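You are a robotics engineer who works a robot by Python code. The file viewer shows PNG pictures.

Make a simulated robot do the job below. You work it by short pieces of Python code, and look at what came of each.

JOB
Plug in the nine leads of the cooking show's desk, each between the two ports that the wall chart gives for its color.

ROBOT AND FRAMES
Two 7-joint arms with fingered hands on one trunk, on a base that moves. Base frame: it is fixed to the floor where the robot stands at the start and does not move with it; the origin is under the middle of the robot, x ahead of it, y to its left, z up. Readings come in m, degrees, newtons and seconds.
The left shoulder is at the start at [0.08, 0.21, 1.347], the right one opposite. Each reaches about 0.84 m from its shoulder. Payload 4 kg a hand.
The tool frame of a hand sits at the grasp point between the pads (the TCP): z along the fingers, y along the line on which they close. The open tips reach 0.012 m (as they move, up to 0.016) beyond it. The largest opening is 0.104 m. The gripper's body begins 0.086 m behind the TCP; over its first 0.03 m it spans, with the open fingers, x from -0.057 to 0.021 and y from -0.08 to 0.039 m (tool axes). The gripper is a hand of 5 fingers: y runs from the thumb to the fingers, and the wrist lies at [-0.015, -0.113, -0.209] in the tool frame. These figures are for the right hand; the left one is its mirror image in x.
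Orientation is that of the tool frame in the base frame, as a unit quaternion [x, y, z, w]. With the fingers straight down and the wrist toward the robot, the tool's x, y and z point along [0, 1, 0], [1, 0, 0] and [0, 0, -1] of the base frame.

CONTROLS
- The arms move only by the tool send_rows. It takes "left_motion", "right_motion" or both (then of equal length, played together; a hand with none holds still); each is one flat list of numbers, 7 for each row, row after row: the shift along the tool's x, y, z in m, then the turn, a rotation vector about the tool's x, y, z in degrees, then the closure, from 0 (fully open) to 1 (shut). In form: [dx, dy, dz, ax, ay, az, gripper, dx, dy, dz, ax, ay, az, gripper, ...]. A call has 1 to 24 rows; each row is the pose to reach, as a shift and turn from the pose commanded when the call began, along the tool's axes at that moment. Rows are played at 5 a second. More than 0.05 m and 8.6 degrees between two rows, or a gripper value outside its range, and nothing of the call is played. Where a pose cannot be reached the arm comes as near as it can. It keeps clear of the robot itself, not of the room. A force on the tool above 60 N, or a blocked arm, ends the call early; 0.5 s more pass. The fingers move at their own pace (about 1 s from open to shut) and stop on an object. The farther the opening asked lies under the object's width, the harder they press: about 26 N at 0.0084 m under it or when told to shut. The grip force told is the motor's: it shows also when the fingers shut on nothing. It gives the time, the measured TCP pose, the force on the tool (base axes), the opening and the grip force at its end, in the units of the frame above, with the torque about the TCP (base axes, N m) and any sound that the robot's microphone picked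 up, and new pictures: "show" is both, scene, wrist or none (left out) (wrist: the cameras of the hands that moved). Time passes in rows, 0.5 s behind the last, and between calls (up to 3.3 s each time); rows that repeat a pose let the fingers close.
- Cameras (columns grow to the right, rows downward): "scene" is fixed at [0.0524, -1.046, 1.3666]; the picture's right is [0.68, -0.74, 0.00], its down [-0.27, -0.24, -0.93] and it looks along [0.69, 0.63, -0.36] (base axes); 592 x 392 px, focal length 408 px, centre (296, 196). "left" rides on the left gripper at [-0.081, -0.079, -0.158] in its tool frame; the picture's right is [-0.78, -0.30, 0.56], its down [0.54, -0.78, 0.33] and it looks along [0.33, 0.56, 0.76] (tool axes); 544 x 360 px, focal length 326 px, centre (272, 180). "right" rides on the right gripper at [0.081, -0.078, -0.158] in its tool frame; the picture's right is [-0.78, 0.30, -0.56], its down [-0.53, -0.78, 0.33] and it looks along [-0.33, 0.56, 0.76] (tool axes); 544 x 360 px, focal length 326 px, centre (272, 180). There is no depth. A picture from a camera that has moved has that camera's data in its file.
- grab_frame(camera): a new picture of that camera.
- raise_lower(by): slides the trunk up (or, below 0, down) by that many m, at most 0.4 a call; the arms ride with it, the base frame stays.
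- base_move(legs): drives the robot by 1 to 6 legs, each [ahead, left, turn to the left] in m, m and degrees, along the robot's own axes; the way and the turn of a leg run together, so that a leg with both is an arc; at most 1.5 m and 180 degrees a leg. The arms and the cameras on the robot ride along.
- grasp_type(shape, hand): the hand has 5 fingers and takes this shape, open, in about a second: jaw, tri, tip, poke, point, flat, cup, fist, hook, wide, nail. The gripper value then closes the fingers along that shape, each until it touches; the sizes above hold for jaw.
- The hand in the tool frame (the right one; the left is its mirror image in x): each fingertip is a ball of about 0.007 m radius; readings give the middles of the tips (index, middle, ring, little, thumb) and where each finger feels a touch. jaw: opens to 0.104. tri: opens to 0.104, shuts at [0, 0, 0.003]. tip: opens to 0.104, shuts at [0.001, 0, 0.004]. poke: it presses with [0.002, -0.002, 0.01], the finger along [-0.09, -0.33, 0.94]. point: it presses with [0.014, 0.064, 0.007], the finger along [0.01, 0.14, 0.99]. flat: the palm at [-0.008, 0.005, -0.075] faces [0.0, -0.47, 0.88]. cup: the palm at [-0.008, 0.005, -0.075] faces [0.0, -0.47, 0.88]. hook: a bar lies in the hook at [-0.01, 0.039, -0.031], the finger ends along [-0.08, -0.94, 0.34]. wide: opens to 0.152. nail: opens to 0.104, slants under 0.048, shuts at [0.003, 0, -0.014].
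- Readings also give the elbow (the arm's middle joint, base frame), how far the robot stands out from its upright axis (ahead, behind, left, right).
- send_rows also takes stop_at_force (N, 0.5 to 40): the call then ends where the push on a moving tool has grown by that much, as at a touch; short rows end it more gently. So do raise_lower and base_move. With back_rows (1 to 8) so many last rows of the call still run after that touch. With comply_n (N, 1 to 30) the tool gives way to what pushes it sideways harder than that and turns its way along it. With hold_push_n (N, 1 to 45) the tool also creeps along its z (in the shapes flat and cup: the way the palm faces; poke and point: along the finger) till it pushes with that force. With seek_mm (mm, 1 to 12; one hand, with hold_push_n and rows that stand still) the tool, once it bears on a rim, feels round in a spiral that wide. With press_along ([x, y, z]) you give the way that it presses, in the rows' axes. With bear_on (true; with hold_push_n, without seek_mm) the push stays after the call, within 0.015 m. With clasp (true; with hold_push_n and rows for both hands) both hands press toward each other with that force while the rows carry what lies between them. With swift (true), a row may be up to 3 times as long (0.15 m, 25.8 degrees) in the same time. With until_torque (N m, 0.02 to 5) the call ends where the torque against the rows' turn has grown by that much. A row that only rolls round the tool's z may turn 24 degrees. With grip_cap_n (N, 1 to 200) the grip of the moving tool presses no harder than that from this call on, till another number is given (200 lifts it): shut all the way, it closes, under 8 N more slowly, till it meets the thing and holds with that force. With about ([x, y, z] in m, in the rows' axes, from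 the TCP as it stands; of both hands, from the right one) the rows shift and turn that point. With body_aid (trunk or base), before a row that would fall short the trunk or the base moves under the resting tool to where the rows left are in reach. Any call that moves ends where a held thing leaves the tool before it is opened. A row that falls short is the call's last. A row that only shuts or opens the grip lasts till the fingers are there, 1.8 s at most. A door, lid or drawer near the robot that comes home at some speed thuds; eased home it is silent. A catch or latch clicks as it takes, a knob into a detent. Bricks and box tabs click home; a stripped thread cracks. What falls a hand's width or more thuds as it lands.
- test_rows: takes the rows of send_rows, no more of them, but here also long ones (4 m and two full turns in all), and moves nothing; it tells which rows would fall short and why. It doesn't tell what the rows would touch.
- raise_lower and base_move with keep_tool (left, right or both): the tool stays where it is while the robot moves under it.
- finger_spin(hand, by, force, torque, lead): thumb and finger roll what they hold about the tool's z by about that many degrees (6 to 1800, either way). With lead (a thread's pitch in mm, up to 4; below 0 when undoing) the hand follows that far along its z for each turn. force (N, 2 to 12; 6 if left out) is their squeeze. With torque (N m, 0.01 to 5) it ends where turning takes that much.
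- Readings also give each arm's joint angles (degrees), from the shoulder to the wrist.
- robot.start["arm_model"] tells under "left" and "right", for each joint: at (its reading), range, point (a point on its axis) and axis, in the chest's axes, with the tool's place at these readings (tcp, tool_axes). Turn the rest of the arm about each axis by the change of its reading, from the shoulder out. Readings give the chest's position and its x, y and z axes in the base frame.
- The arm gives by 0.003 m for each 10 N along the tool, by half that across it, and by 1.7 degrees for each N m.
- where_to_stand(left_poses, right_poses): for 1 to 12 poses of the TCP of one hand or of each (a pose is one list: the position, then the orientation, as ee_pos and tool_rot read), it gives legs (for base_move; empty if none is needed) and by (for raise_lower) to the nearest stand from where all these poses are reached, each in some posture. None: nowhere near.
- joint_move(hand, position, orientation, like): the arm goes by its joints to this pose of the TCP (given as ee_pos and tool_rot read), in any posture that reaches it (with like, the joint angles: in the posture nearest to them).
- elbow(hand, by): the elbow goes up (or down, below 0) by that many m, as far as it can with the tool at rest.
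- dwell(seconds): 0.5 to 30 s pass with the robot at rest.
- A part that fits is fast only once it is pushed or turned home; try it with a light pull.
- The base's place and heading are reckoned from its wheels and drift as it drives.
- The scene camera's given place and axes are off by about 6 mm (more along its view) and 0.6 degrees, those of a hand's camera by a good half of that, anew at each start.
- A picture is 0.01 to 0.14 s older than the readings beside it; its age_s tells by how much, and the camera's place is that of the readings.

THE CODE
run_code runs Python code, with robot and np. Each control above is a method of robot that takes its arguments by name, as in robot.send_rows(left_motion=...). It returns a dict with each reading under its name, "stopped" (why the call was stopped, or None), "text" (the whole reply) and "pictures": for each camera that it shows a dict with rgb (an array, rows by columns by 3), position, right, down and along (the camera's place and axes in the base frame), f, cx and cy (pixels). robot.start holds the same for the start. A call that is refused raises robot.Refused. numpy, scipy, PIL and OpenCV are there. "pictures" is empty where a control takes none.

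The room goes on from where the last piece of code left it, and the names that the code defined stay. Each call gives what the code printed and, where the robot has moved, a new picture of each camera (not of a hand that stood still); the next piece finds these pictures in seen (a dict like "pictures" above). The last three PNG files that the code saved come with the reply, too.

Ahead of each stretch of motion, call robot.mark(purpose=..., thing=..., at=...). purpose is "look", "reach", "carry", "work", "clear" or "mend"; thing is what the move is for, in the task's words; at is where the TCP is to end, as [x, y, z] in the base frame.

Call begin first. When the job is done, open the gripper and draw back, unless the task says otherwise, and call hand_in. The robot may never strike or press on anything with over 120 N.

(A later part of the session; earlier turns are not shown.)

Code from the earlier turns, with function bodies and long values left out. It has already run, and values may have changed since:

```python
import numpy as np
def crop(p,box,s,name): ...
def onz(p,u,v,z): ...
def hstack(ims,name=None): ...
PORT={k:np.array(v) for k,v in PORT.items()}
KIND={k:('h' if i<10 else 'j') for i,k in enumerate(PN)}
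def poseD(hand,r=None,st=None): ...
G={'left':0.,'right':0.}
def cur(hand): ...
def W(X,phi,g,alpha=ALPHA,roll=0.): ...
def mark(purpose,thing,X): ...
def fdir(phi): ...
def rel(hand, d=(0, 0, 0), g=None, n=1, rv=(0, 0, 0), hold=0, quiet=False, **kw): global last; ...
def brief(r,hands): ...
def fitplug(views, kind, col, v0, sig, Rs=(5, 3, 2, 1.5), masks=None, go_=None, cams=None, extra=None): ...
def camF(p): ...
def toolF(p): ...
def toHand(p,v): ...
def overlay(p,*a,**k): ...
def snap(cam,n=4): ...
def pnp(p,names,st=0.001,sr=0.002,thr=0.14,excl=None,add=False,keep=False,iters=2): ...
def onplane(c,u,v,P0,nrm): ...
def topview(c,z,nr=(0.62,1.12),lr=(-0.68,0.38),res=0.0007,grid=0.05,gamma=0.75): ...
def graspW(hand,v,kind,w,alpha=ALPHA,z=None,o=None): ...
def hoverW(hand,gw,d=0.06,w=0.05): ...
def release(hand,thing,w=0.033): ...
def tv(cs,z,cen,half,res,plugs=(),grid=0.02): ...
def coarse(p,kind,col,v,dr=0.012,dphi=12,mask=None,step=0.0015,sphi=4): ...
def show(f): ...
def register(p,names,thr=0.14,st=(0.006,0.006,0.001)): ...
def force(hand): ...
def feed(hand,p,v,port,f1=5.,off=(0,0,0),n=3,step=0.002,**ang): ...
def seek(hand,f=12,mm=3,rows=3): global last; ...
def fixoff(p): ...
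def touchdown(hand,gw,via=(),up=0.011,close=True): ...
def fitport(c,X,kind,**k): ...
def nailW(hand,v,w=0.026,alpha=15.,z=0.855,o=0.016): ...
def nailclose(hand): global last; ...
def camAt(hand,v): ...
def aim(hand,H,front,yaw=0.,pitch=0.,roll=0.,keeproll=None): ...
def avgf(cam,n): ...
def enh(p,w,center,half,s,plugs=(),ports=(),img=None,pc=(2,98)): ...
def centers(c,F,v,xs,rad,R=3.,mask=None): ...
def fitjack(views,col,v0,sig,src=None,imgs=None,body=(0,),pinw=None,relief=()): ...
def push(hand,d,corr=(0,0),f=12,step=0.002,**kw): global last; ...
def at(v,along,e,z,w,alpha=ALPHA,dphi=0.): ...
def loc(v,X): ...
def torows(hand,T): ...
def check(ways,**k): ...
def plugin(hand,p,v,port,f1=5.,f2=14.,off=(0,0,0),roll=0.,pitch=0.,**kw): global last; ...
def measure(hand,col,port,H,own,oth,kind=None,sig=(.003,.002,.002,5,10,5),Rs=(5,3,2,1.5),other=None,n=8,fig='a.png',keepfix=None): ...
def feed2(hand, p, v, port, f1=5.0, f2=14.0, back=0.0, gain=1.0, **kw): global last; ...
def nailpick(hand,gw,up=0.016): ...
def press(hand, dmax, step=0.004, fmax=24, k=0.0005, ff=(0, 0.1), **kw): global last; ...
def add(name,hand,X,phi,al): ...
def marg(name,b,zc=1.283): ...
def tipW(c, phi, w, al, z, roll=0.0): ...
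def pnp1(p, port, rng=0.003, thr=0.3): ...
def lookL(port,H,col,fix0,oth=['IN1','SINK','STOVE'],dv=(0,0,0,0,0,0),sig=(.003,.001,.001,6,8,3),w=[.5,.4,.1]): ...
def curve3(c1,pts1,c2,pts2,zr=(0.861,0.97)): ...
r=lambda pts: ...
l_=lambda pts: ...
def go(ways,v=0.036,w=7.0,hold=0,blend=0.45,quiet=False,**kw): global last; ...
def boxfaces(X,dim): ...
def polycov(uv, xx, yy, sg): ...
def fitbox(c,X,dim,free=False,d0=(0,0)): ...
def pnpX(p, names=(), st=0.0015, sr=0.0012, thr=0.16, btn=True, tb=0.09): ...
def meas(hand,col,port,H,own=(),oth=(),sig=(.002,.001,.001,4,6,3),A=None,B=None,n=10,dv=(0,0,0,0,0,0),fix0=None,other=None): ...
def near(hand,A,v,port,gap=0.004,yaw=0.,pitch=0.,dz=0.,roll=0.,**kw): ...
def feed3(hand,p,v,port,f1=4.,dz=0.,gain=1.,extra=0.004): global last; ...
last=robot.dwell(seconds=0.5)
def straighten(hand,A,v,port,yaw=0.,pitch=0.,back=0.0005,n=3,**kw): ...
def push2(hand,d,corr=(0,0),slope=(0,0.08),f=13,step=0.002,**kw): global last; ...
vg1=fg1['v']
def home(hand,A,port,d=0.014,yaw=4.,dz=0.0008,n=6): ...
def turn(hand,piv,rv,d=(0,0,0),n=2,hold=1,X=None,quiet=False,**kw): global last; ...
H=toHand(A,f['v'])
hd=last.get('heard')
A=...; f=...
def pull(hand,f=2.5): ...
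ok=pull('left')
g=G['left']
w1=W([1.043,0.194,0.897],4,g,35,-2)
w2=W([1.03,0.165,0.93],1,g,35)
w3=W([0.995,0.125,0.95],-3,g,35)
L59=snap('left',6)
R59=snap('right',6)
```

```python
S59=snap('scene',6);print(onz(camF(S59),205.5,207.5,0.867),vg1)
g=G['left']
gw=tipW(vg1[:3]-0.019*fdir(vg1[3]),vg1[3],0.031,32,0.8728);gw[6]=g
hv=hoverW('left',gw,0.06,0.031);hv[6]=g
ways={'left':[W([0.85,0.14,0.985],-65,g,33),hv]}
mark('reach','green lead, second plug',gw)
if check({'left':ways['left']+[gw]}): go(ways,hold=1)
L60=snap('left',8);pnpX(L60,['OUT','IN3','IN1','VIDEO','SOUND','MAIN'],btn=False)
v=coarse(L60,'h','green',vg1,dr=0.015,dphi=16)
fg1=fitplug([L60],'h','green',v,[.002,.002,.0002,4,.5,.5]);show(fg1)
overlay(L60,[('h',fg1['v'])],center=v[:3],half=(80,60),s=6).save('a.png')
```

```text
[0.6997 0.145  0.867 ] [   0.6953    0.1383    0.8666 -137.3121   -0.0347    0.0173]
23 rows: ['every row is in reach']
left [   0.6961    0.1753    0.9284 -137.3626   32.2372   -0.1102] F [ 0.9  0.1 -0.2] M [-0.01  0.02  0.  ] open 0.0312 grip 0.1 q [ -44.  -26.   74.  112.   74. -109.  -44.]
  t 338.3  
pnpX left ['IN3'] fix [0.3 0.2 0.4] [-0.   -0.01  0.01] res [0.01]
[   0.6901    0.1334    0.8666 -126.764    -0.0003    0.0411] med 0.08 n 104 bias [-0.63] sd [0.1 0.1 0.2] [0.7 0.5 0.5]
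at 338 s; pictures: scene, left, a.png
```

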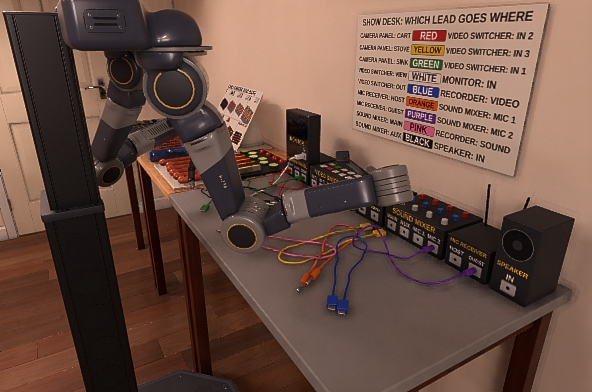

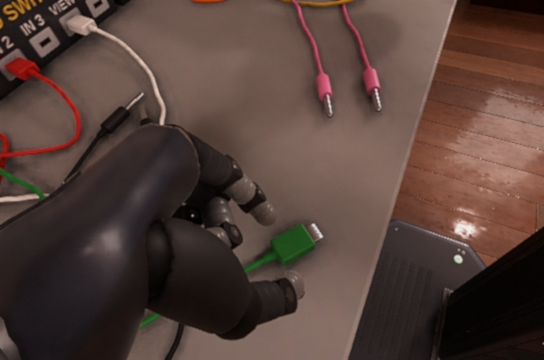

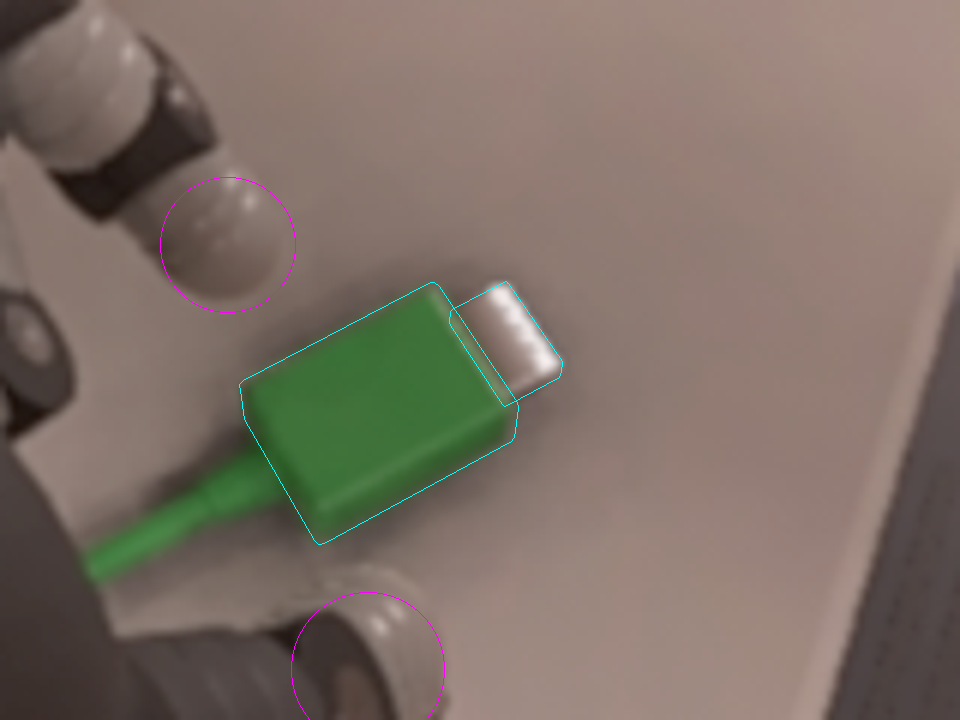

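```python
v=fg1['v'].copy();v[:3]-=fixoff(L60)
gw=tipW(v[:3]-0.019*fdir(v[3]),v[3],0.031,33,0.8728);gw[6]=G['left']
def touchdown(hand,gw,via=(),up=0.011,close=True,cap=200):
    go({hand:list(via)+[gw+[0,0,up,0,0,0,0]]},v=0.022,quiet=True)
    if last['stopped']: brief(last,[hand]);return False
    go({hand:[gw+[0,0,-0.0025,0,0,0,0]]},v=0.0035,stop_at_force=2.,quiet=True)
    F=force(hand);z=poseD(hand)[0][2];print('down',np.round(cur(hand)-gw,4)[:6],'F',np.round(F,1),'stopped' if last['stopped'] else 'free')
    if z>gw[2]+0.002: brief(last,[hand]);return False
    if close:
        rel(hand,(0,0,0.0002+0.0004*max(F[2]-0.5,0)),g=1.0,hold=1,grip_cap_n=cap);print('  tips',last[hand+'_fingertips'][0],last[hand+'_fingertips'][4])
    return True
ok=touchdown('left',gw,up=0.014,cap=22);print(ok)
L61=snap('left',6)
f61=fitplug([L61],'h','green',v,[.002,.002,.0005,5,2,.5]);show(f61);H=toHand(L61,f61['v']);print(H[0])
overlay(L61,[('h',f61['v'])],center=v[:3],half=(66,50),s=6).save('a.png')
```

```text
down [ 0.0016  0.0005 -0.0001 -0.0373 -0.0651  0.208 ] F [-0.1 -0.   1.1] stopped
left [   0.7029    0.1494    0.8726 -126.8013   32.9349    0.208 ] F [-1.2  1.6  1.5] M [0.03 0.08 0.01] open 0.0134 grip 19.7 q [-31. -32.  52. 108.  72. -89. -45.]
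  t 342.6  {'left_touch': [[-0.0002, 0.0089, 0.0049], None, None, None, [0.0002, -0.0155, 0.0059]]}
  tips [0.0003, 0.0141, 0.0051] [-0.0008, -0.0195, 0.0037]
True
[   0.6906    0.1333    0.8658 -126.1407   -1.1582    0.1152] med 0.18 n 92 bias [-0.43] sd [0.2 0.2 0.5] [0.6 1.3 0.5]
[-0.0131 -0.0007  0.0166]
at 343 s; pictures: scene, left, a.png
```

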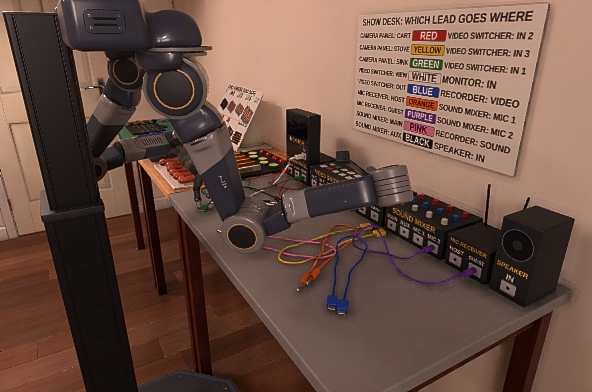

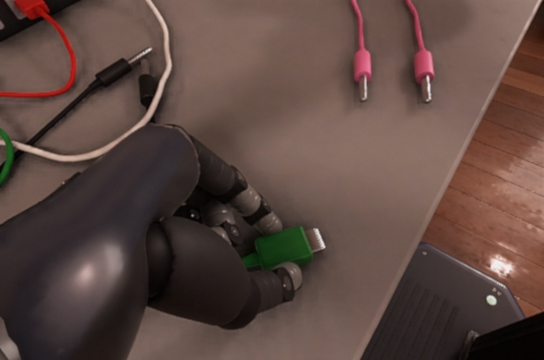

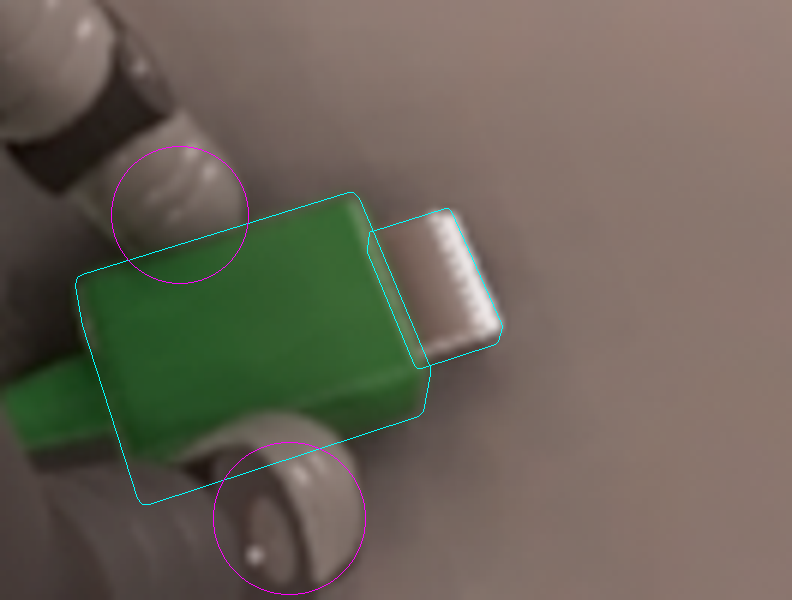

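```python
c0=cur('left');pre=aim('left',H,PORT['IN1']-[0.024,0,0],yaw=2,pitch=-1,keeproll=0);print(pre)
w1=c0+[0.003,0.003,0.04,0,0,0,0];w2=W([0.76,0.16,0.99],-90,1,33);w3=W([0.88,0.15,0.985],-22,1,33);w4=W([1.0,0.125,0.925],0,1,33)
mark('carry','green lead plug to VIDEO SWITCHER IN 1',pre)
if check({'left':[w1,w2,w3,w4,pre]}): go({'left':[w1,w2,w3,w4,pre]},v=0.03,hold=1)
A,B,f=meas('left','green','IN1',H,own=['IN1','IN3'],oth=['OUT','IN3','VIDEO'],fix0=(np.array([0.0015,-0.001,0]),np.eye(3)),sig=(.002,.001,.0015,4,8,.5),dv=(0,0,0.001,0,3,0))
crop(B,(0,40,240,220),5,'b.png')
```

```text
[ 1.0409  0.1241  0.8909  1.4124 33.1848 -0.      1.    ]
23 rows: ['every row is in reach']
left [ 1.0406  0.1226  0.8918  1.3909 33.2936  0.1959] F [ 0.3 -0.4 -0.8] M [ 0.01 -0.02 -0.03] open 0.0176 grip 9.9 q [-10.  24. -18.  74. -40. -90. 128.]
  t 349.3  {'left_touch': [[-0.0006, 0.0091, 0.0035], None, None, None, [-0.0006, -0.012, 0.0031]]}
pnpX left ['IN1', (0, 0), (0, 1), (1, 0)] fix [ 0.4 -1.6  0.7] [-0.05  0.01  0.02] res [0.48 0.54 0.44 0.28]
pnpX right ['OUT'] fix [ 0.6 -0.2  0.3] [ 0.   -0.01 -0.01] res [0.02]
[1.0613 0.1213 0.8856 3.0389 1.0671 0.1654] med 0.19 n 100 bias [-0.63  0.02] sd [0.2 0.4 0.9] [0.6 1.7 0.5]
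pred [1.0616 0.1207 0.8857 1.9434 2.2148 0.1861]  tip-port mm [-14.7  -2.1   1.5]
at 349 s; pictures: scene, left, a.png, b.png
```

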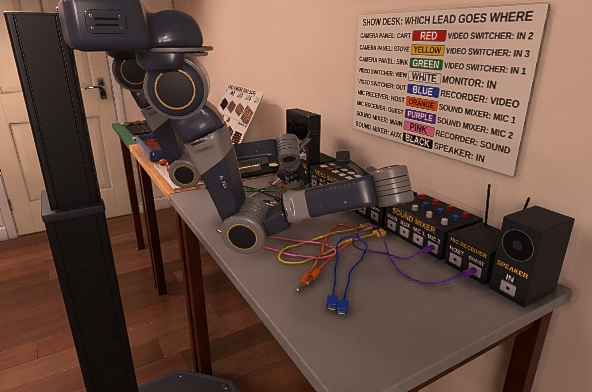

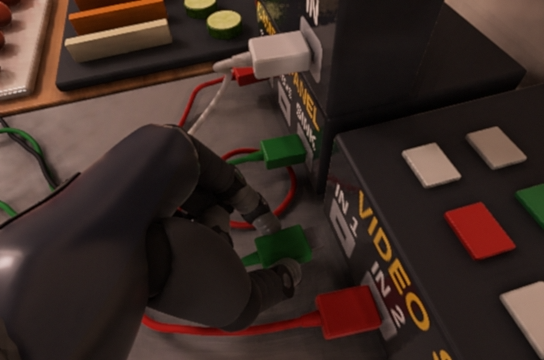

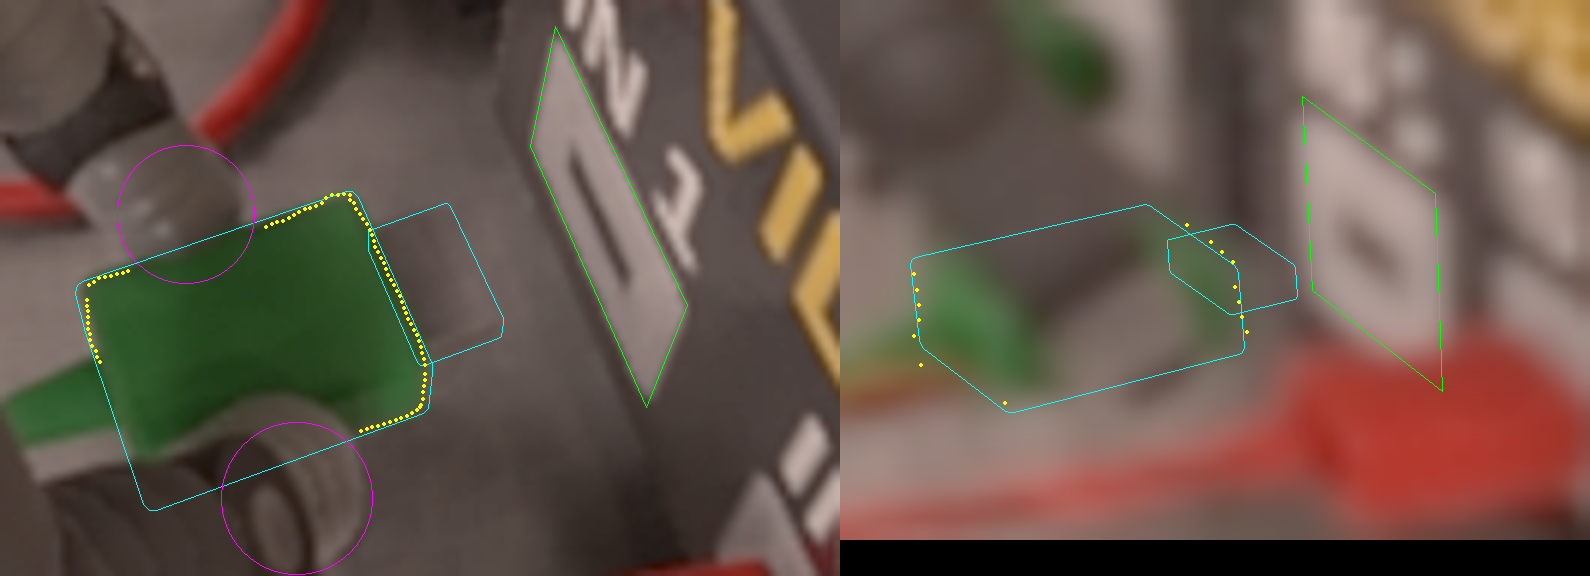

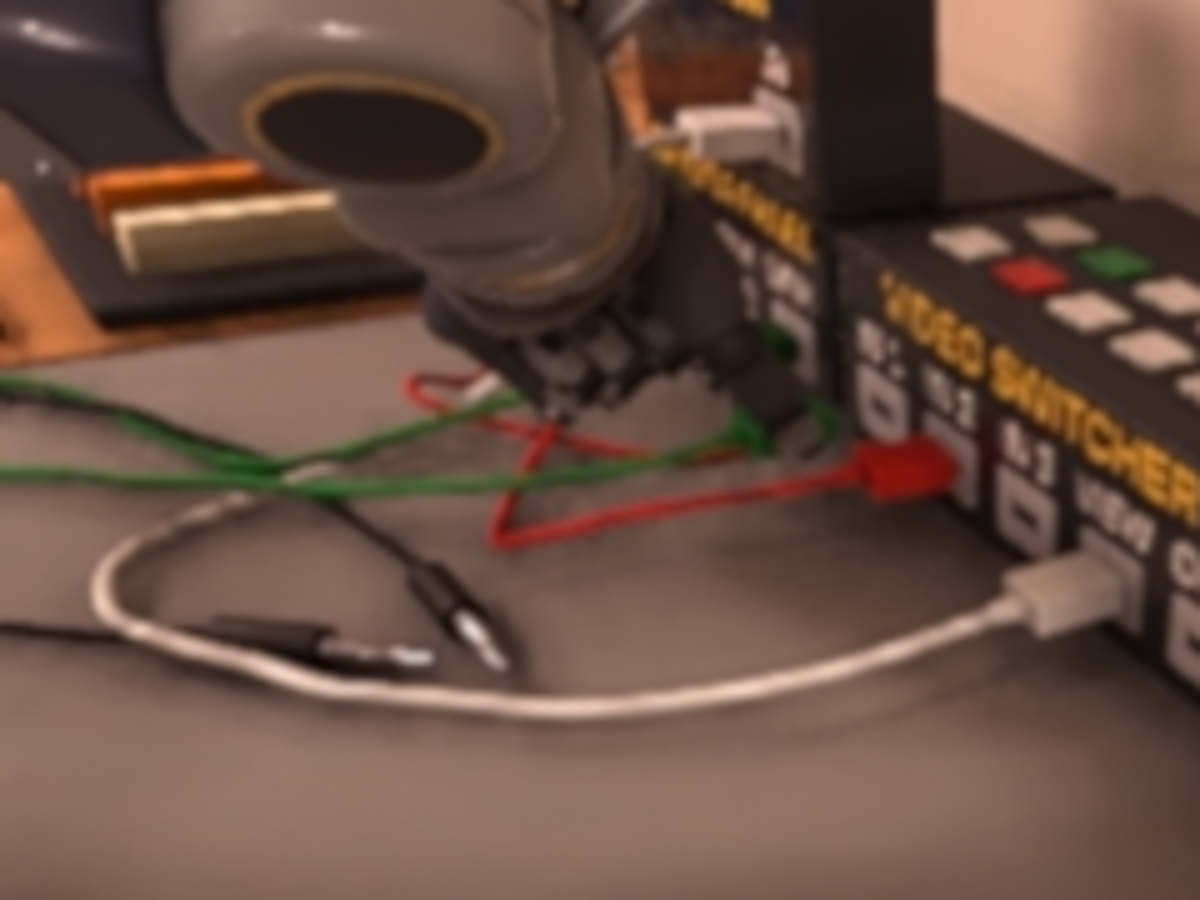

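```python
mark('work','green lead plug into IN 1',pre+[0.024,0,0,0,0,0,0])
H=near('left',A,f['v'],'IN1',yaw=3.,pitch=1.,roll=f['v'][5],dz=0.0003)
A,B,f=meas('left','green','IN1',H,own=['IN1','IN3'],oth=['OUT','IN3','VIDEO'],fix0=A['fix'],sig=(.001,.0007,.0007,3,3,.5))
```

```text
left [ 1.0496  0.1264  0.8896  1.3909 33.2936  0.1959] F [-0.2  0.1 -0.2] M [-0.04 -0.01  0.  ] open 0.0177 grip 9.9 q [-10.  25. -18.  72. -40. -89. 128.]
  t 350.4  {'left_touch': [[-0.0007, 0.0094, 0.0039], None, None, None, [-0.002, -0.0119, 0.0025]]}
pnpX left [(0, 0), (0, 1), (1, 0)] fix [ 1.4 -1.4  1.4] [ 0.   -0.01 -0.01] res [0.24 0.17 0.07]
pnpX right ['OUT'] fix [ 0.6 -0.1  0.4] [ 0.   -0.01 -0.01] res [0.02]
[1.0709 0.1252 0.8818 2.7645 0.2709 0.0519] med 0.19 n 104 bias [-0.62 -0.06] sd [0.1 0.3 0.6] [0.6 1.4 0.5]
pred [1.0709 0.1252 0.8821 3.0745 0.9981 0.0814]  tip-port mm [-5.1  1.8 -2.4]
at 350 s; pictures: scene, left, a.png
```

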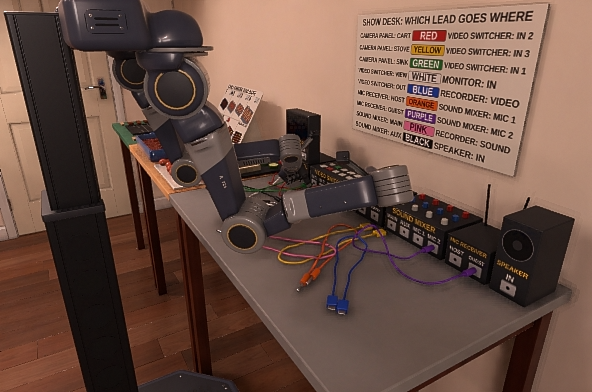

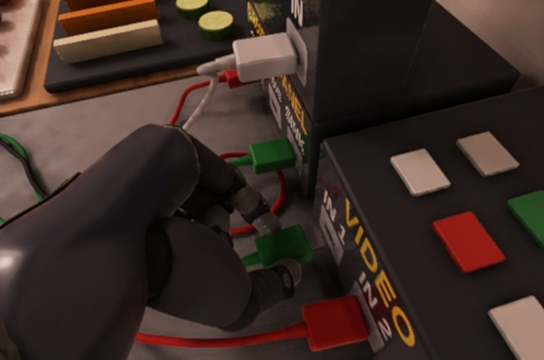

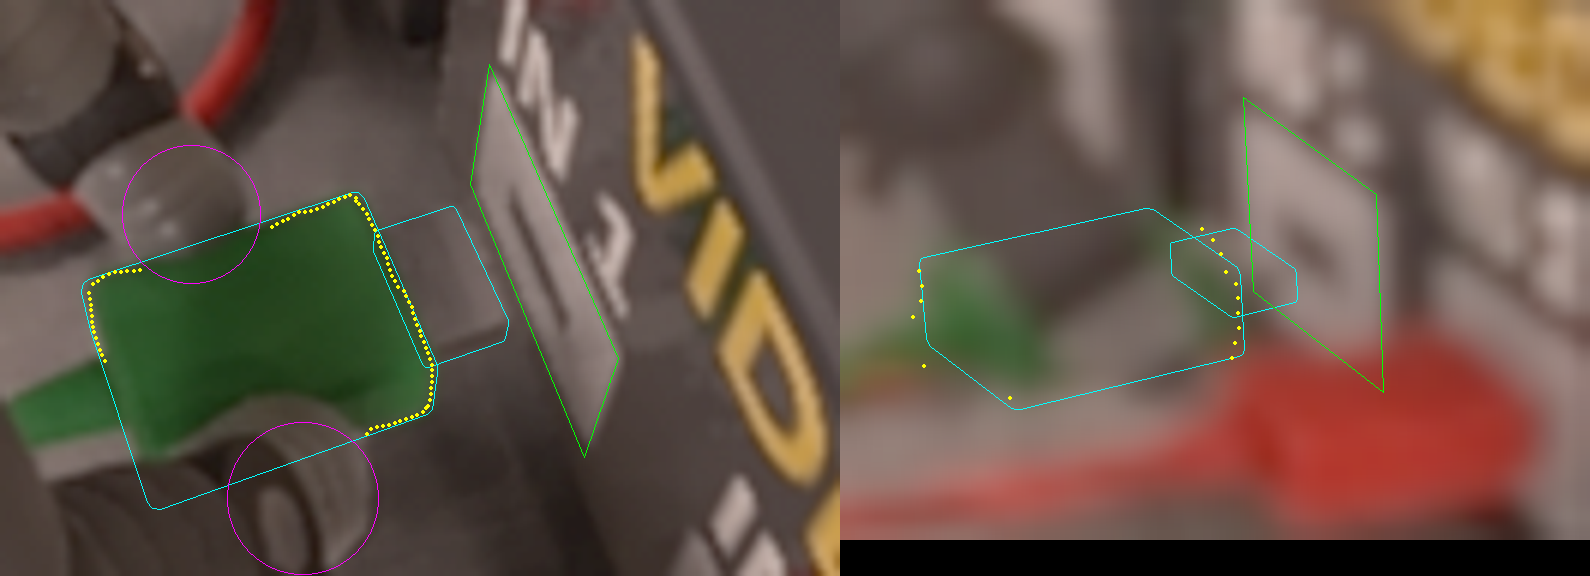

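```python
H=toHand(A,f['v'])
rel('left',(0.0025,-0.0008,0.0013),n=2,hold=1,quiet=True)
A,B,f=meas('left','green','IN1',H,own=['IN1','IN3'],oth=['OUT','IN3','VIDEO'],fix0=A['fix'],sig=(.001,.0005,.0005,3,3,.5),n=14)
```

```text
pnpX left [(0, 0), (0, 1), (1, 0)] fix [ 1.3 -0.7  0.3] [-0.   -0.   -0.01] res [0.21 0.07 0.13]
pnpX right ['OUT'] fix [ 0.6 -0.1  0.4] [ 0.   -0.01 -0.01] res [0.02]
[1.0731 0.1242 0.883  2.7352 1.0949 0.1765] med 0.17 n 105 bias [-0.56  0.08] sd [0.1 0.2 0.4] [0.6 1.4 0.5]
pred [1.0732 0.1243 0.8828 2.7338 0.3303 0.2001]  tip-port mm [-2.8  0.8 -1. ]
at 351 s; pictures: scene, a.png
```

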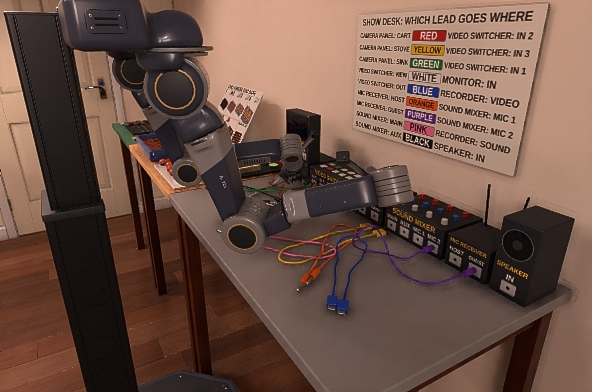

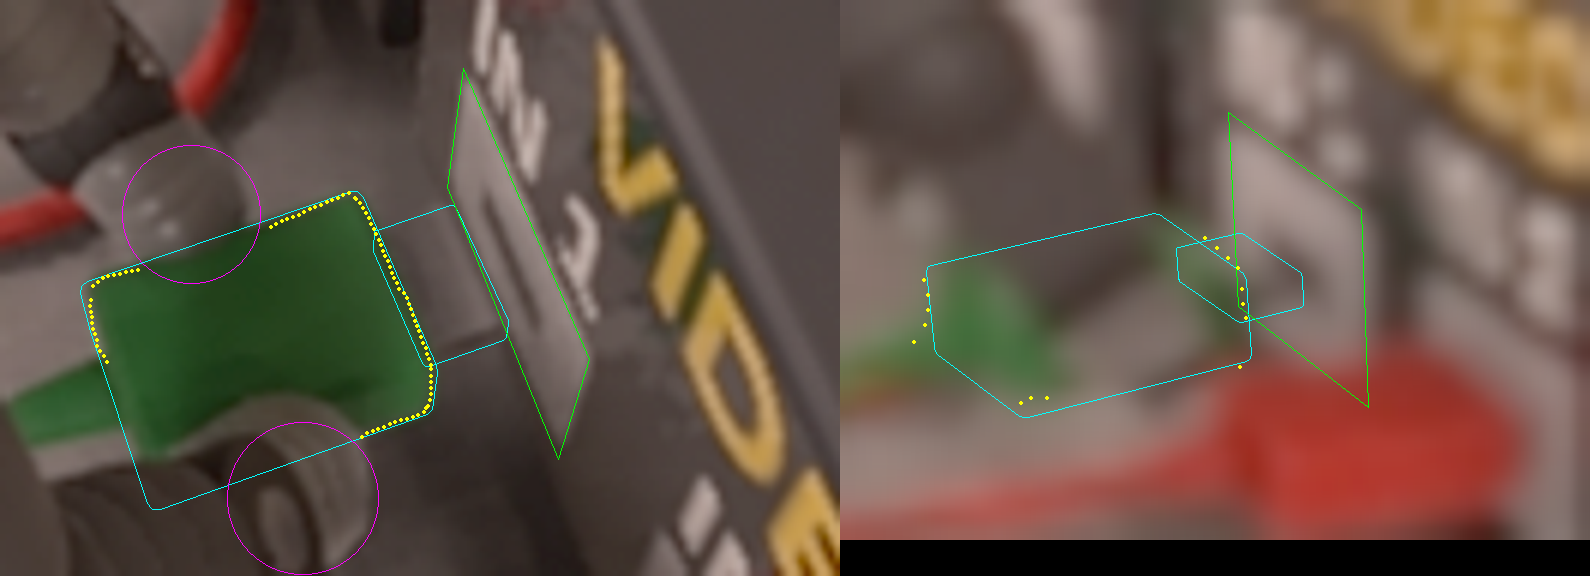

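```python
H=feed3('left',A,f['v'],'IN1',dz=-0.0001,f1=4.5,gain=0.7)
fx=A['fix'];snap('left',4)
A,B,f=meas('left','green','IN1',H,own=['IN3'],oth=['OUT','IN3','VIDEO'],fix0=fx,sig=(.0015,.001,.001,4,5,.5))
```

```text
left [ 1.0557  0.1237  0.8908  1.3909 33.2936  0.1959] F [-3.   0.3  0.6] M [0.04 0.01 0.  ] open 0.0155 grip 17.9 q [-10.  27. -18.  70. -40. -89. 128.]
  t 352.7 stopped in row 5 (left hand): the force on the tool changed by as much as was asked; the commanded pose now lies on the row's line, as far along as the tool got {'left_touch': [[0.0005, 0.0099, 0.0035], None, None, None, [0.0002, -0.0112, 0.0028]]}
pnpX left [(0, 0), (0, 1), (1, 0)] fix [ 2.2 -1.3 -0.2] [-0.01  0.   -0.01] res [0.2  0.06 0.18]
pnpX right ['OUT'] fix [ 0.6 -0.2  0.4] [ 0.   -0.01 -0.01] res [0.02]
[ 1.0766  0.1222  0.884  -2.1101  2.002   0.1905] med 0.25 n 96 bias [-0.6  -0.06] sd [0.1 0.3 0.7] [0.6 1.6 0.5]
pred [1.0781 0.1234 0.8838 2.7281 1.1201 0.1912]  tip-port mm [ 0.6 -2.   0.1]
at 353 s; pictures: scene, left, a.png
```

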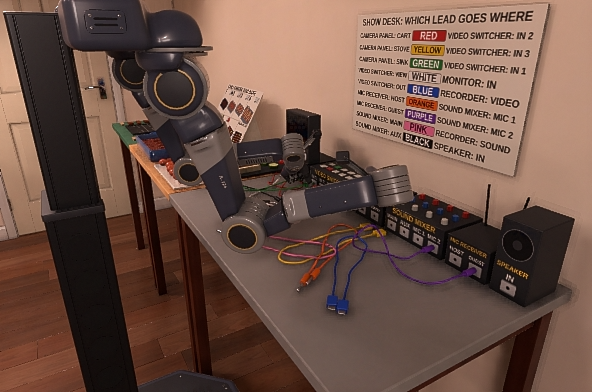

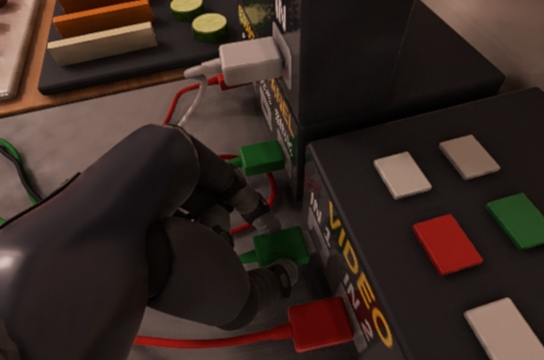

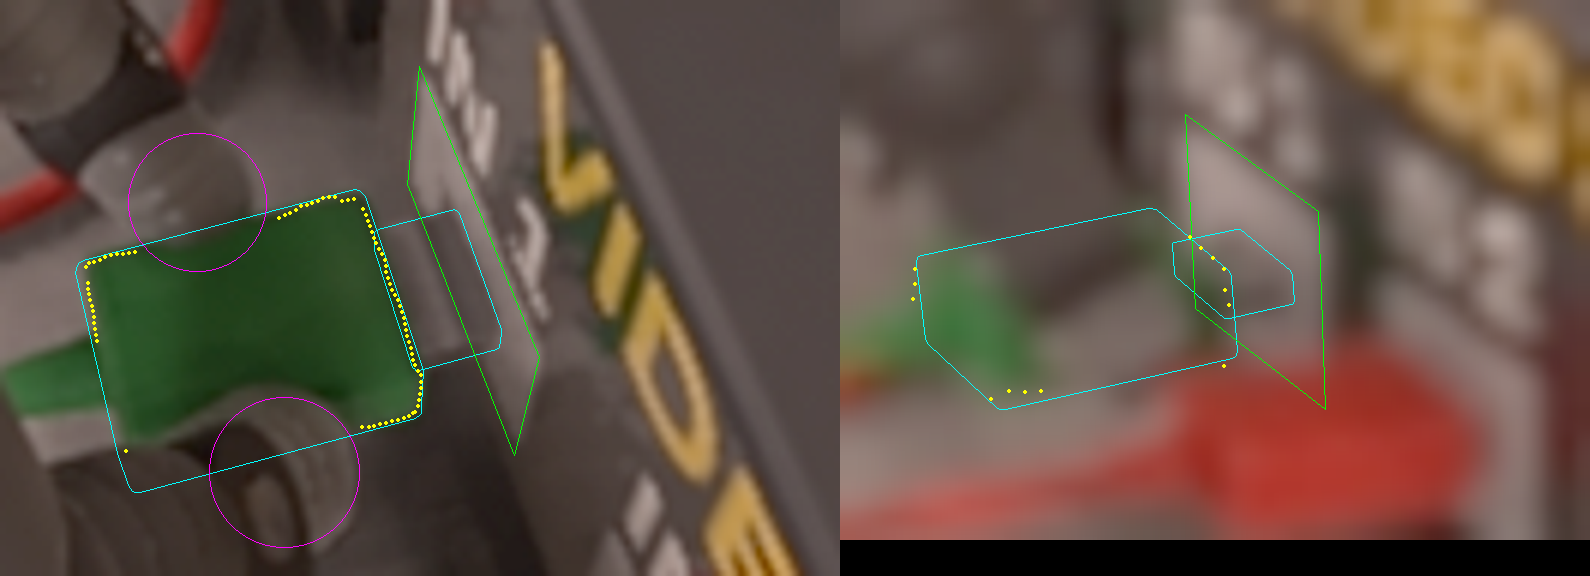

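```python
H=toHand(A,f['v'])
rel('left',(-0.0032,0.0008,0.0),n=2,hold=1,quiet=True)
A,B,f=meas('left','green','IN1',H,own=['IN3'],oth=['OUT','IN3','VIDEO'],fix0=A['fix'],sig=(.001,.0007,.0005,4,3,.5),n=14,dv=(0,0,0,2,0,0));print(force('left'))
def zoom(A,f,port,w=[.3,.4,.3]): hstack([enh(A,w,PORT[port]-[0.005,0,0],(30,34),12),enh(A,w,PORT[port]-[0.005,0,0],(30,34),12,plugs=[(KIND[port],f['v'])],ports=[port])],'b.png')
zoom(A,f,'IN1')
```

```text
pnpX left [(0, 0), (0, 1), (1, 0)] fix [ 2.1 -1.8  0.3] [-0.   -0.   -0.01] res [0.15 0.08 0.1 ]
pnpX right ['OUT'] fix [ 0.6 -0.1  0.5] [ 0.   -0.01 -0.01] res [0.02]
[1.0749 0.1233 0.8833 2.2792 1.7451 0.2001] med 0.2 n 100 bias [-0.59  0.1 ] sd [0.1 0.2 0.4] [0.6 1.4 0.5]
pred [ 1.0733  0.1229  0.8835 -0.1134  1.9282  0.2549]  tip-port mm [-1.1 -0.3 -0.6]
[ 0.0658  0.1252 -0.5   ]
at 354 s; pictures: scene, a.png, b.png
```

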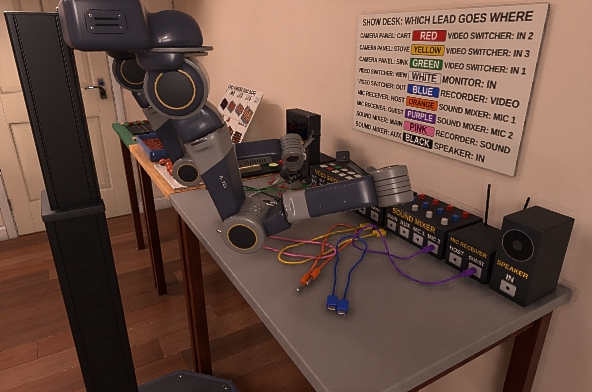

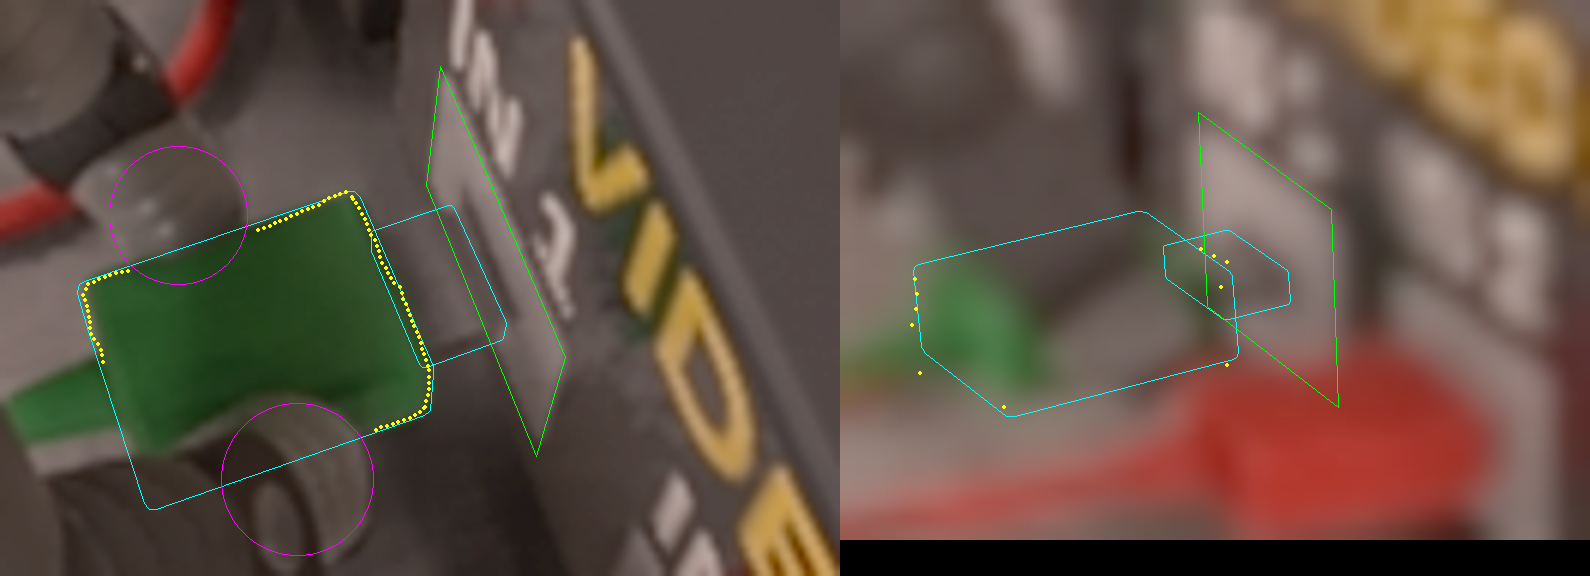

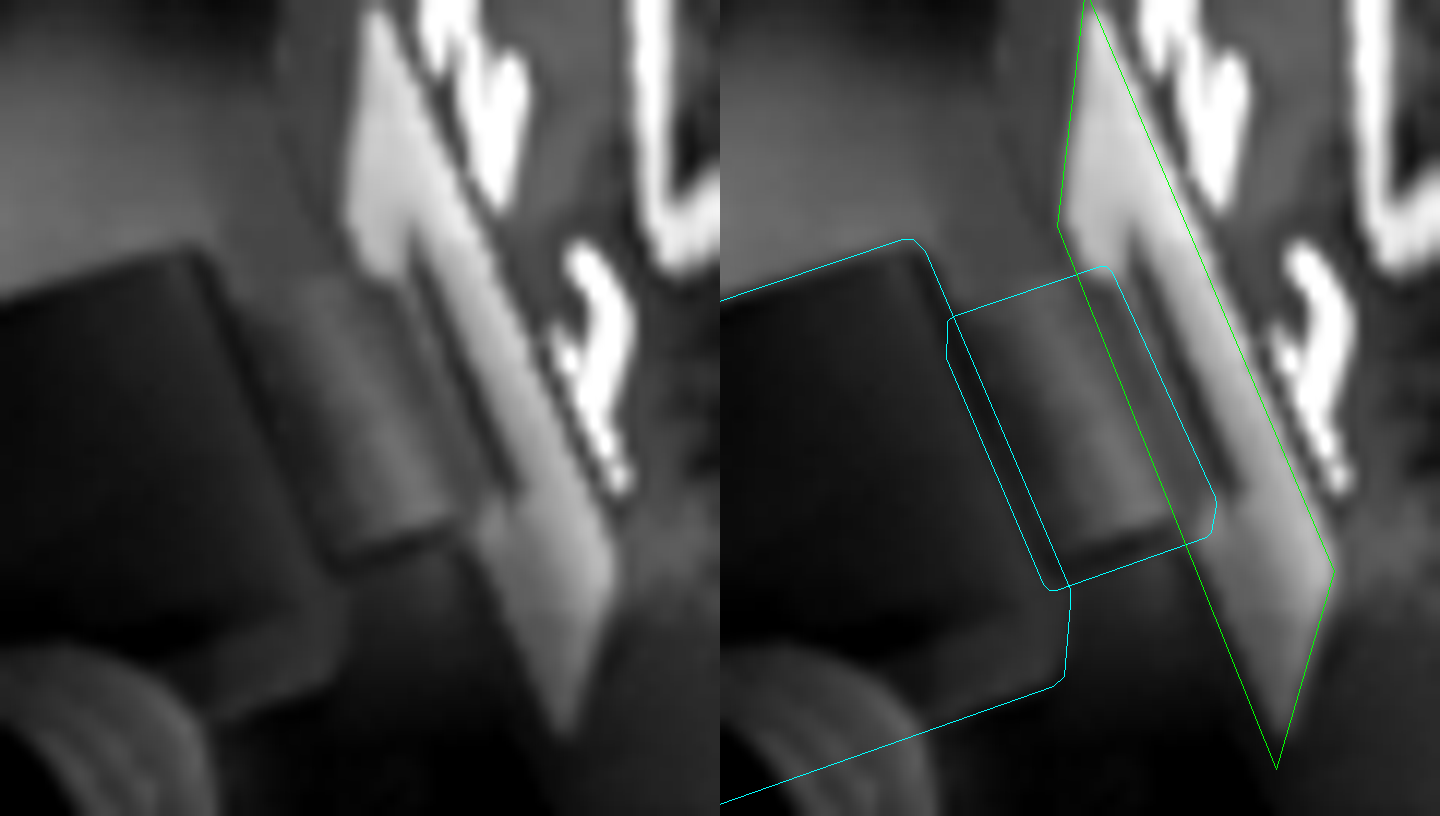

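```python
H=toHand(A,f['v']);X,R=poseD('left')
pts=[(0,0.0007,0.0008)]+[(a,0.0007,0.0008) for a in (0.0015,0.0035,0.0055,0.0075,0.0095,0.0115)]
last=robot.send_rows(left_motion=[float(a) for q in pts for a in [*(R.T@q),0,0,0,1.]],stop_at_force=4.5);brief(last,['left'])
fx=A['fix'];snap('left',4)
A,B,f=meas('left','green','IN1',H,own=['IN3'],oth=['OUT','IN3','VIDEO'],fix0=fx,sig=(.0015,.001,.001,4,5,.5),dv=(-0.001,0,0,-3,0,0));zoom(A,f,'IN1')
```

```text
left [ 1.0597  0.126   0.891   1.3909 33.2936  0.1959] F [-2.4 -0.5 -0.5] M [-0.01 -0.   -0.05] open 0.015 grip 22.5 q [-10.  27. -18.  70. -40. -88. 128.]
  t 355.6 stopped in row 7 (left hand): the force on the tool changed by as much as was asked; the commanded pose now lies on the row's line, as far along as the tool got {'left_touch': [[-0.001, 0.0104, 0.004], None, None, None, [-0.0015, -0.0118, 0.0031]]}
pnpX left [(0, 0), (0, 1), (1, 0)] fix [ 1.9 -1.5  0.3] [-0.   -0.   -0.01] res [0.16 0.08 0.1 ]
pnpX right ['OUT'] fix [ 0.6 -0.1  0.5] [ 0.   -0.01 -0.01] res [0.02]
[ 1.0798  0.1246  0.8834 -1.8979 -2.3246  0.165 ] med 0.34 n 95 bias [-0.52 -0.02] sd [0.1 0.4 0.8] [0.7 1.9 0.5]
pred [ 1.0799  0.1247  0.8845 -0.7338  1.6723  0.1516]  tip-port mm [ 3.8  0.4 -1.2]
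at 356 s; pictures: scene, left, a.png, b.png
```

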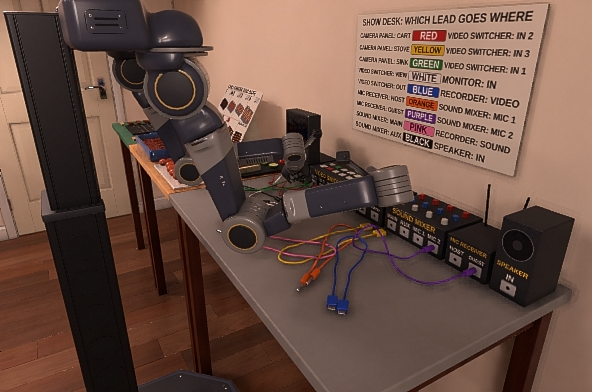

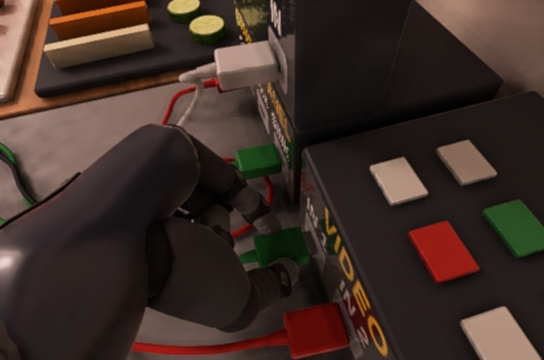

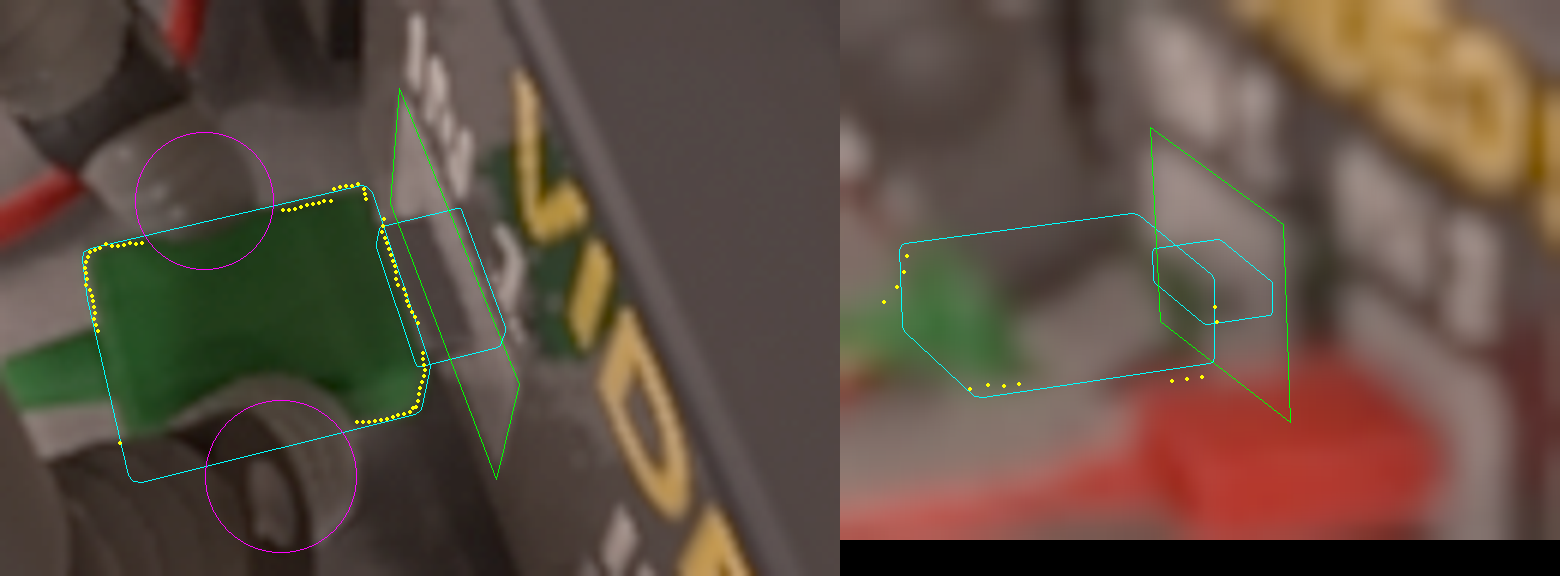

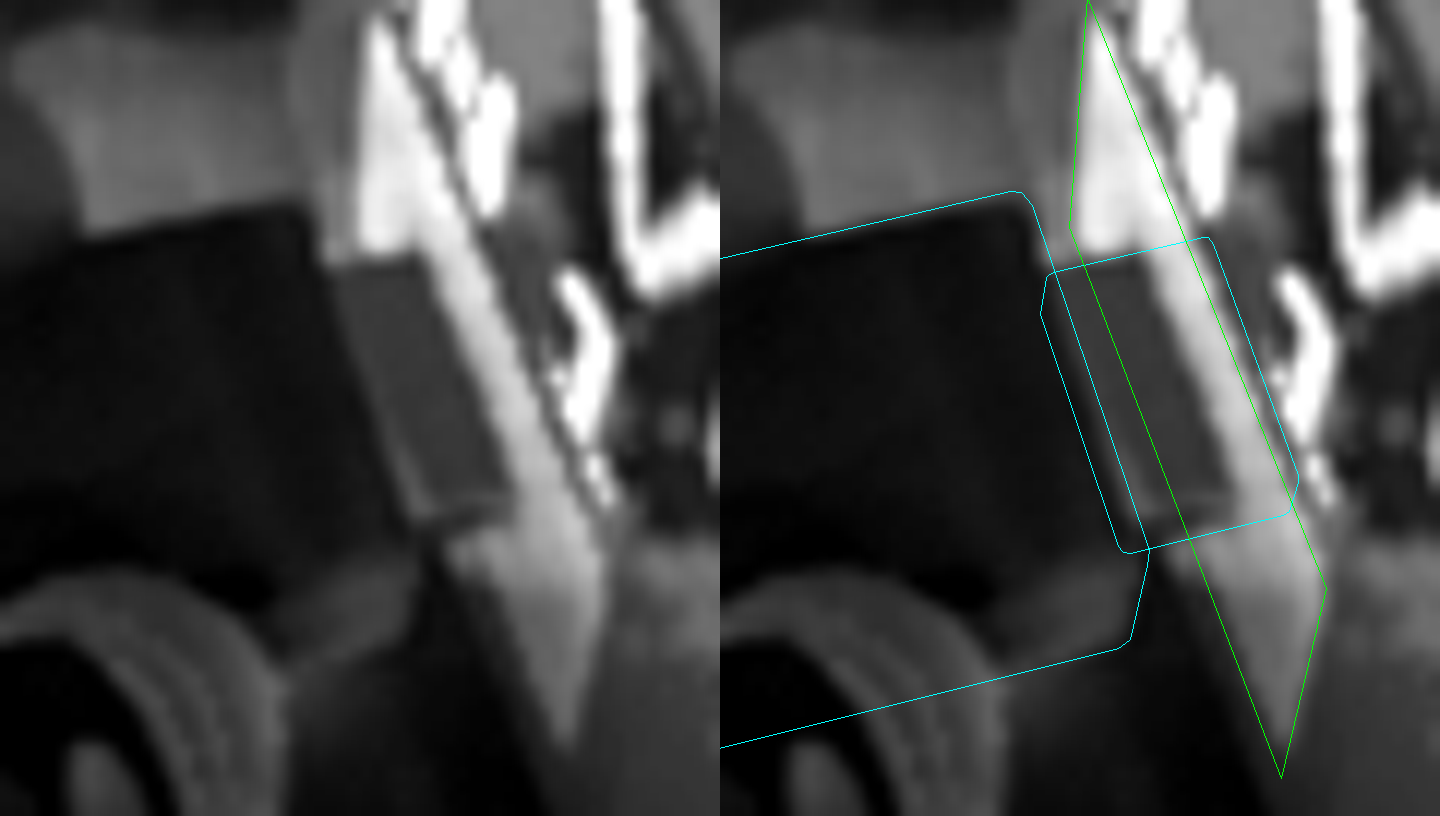

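```python
def home(hand,A,port,d=0.013,lat=0.0045,roll=3.5,yaw=2.,dz=0.0005,n=5,**kw):
    s=1 if hand=='left' else -1
    turn(hand,PORT[port],(-s*roll,0,s*yaw),(d,-s*lat,dz),n=n,hold=0,X=toolF(A)[0],**kw);return last.get('heard')
H=toHand(A,f['v'])
hd=home('left',A,'IN1');print(hd,last['left_touch'])
if not hd: A,B,f=meas('left','green','IN1',H,own=['IN3'],oth=['OUT','IN3','VIDEO'],fix0=fx,sig=(.003,.001,.001,6,5,.5),dv=(-0.003,0.001,0,-3,0,3.5))
```

```text
left [ 1.0667  0.1247  0.8887  3.8417 32.5179 -3.0328] F [-14.6   4.3   1.7] M [0.04 0.07 0.08] open 0.0157 grip 22.0 q [-11.  30. -16.  67. -37. -89. 129.]
  t 356.9  {'left_touch': [[0.0, 0.0109, 0.0048], None, None, None, [0.0011, -0.01, 0.0018]], 'heard': 'snap'}
snap [[0.0, 0.0109, 0.0048], None, None, None, [0.0011, -0.01, 0.0018]]
at 357 s; pictures: scene, left
```

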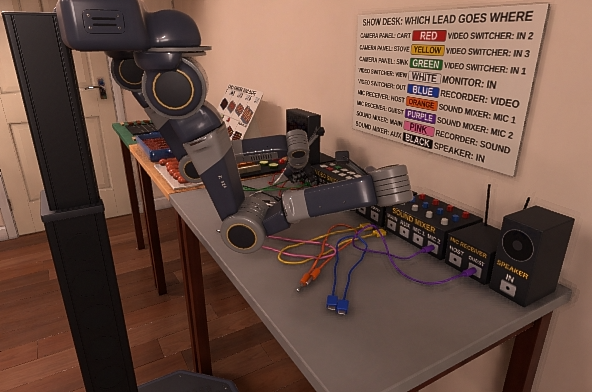

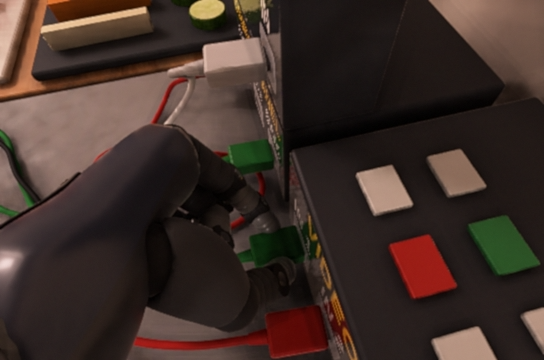

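```python
def pull(hand,k=0.00058,extra=0.003):
    Fv=force(hand);F=-Fv[0];n0=poseD(hand)[0][0]
    rel(hand,(-(k*max(F,0)+extra),*(Fv[1:]*0.0006)),n=3,quiet=True);m=force(hand)
    if m[0]<1.5 and not last.get('heard'): rel(hand,(-0.00058*(3-m[0]),0,0),n=1,quiet=True);m=force(hand)
    print('pull from',round(-F,1),'to',np.round(m,1),'moved mm',round((poseD(hand)[0][0]-n0)*1e3,1),last.get('heard'))
    return m[0]>1.2 and not last.get('heard')
ok=pull('left');print(ok)
if ok:
    release('left','green lead plug in IN 1',0.031);brief(last,['left'])
```

```text
pull from -14.7 to [ 4.3  2.3 -3.9] moved mm -0.9 None
True
left [ 1.0634  0.1243  0.8918  3.425  33.0447 -3.0959] F [ 0.3 -0.5 -0.6] M [ 0.03  0.01 -0.02] open 0.0318 grip 0.0 q [-11.  29. -16.  70. -37. -89. 129.]
  t 359.7  {'left_mean force': [0.87, -0.12, -0.82], 'right_mean force': [-0.21, -0.08, 0.12]}
at 360 s; pictures: scene, left
```

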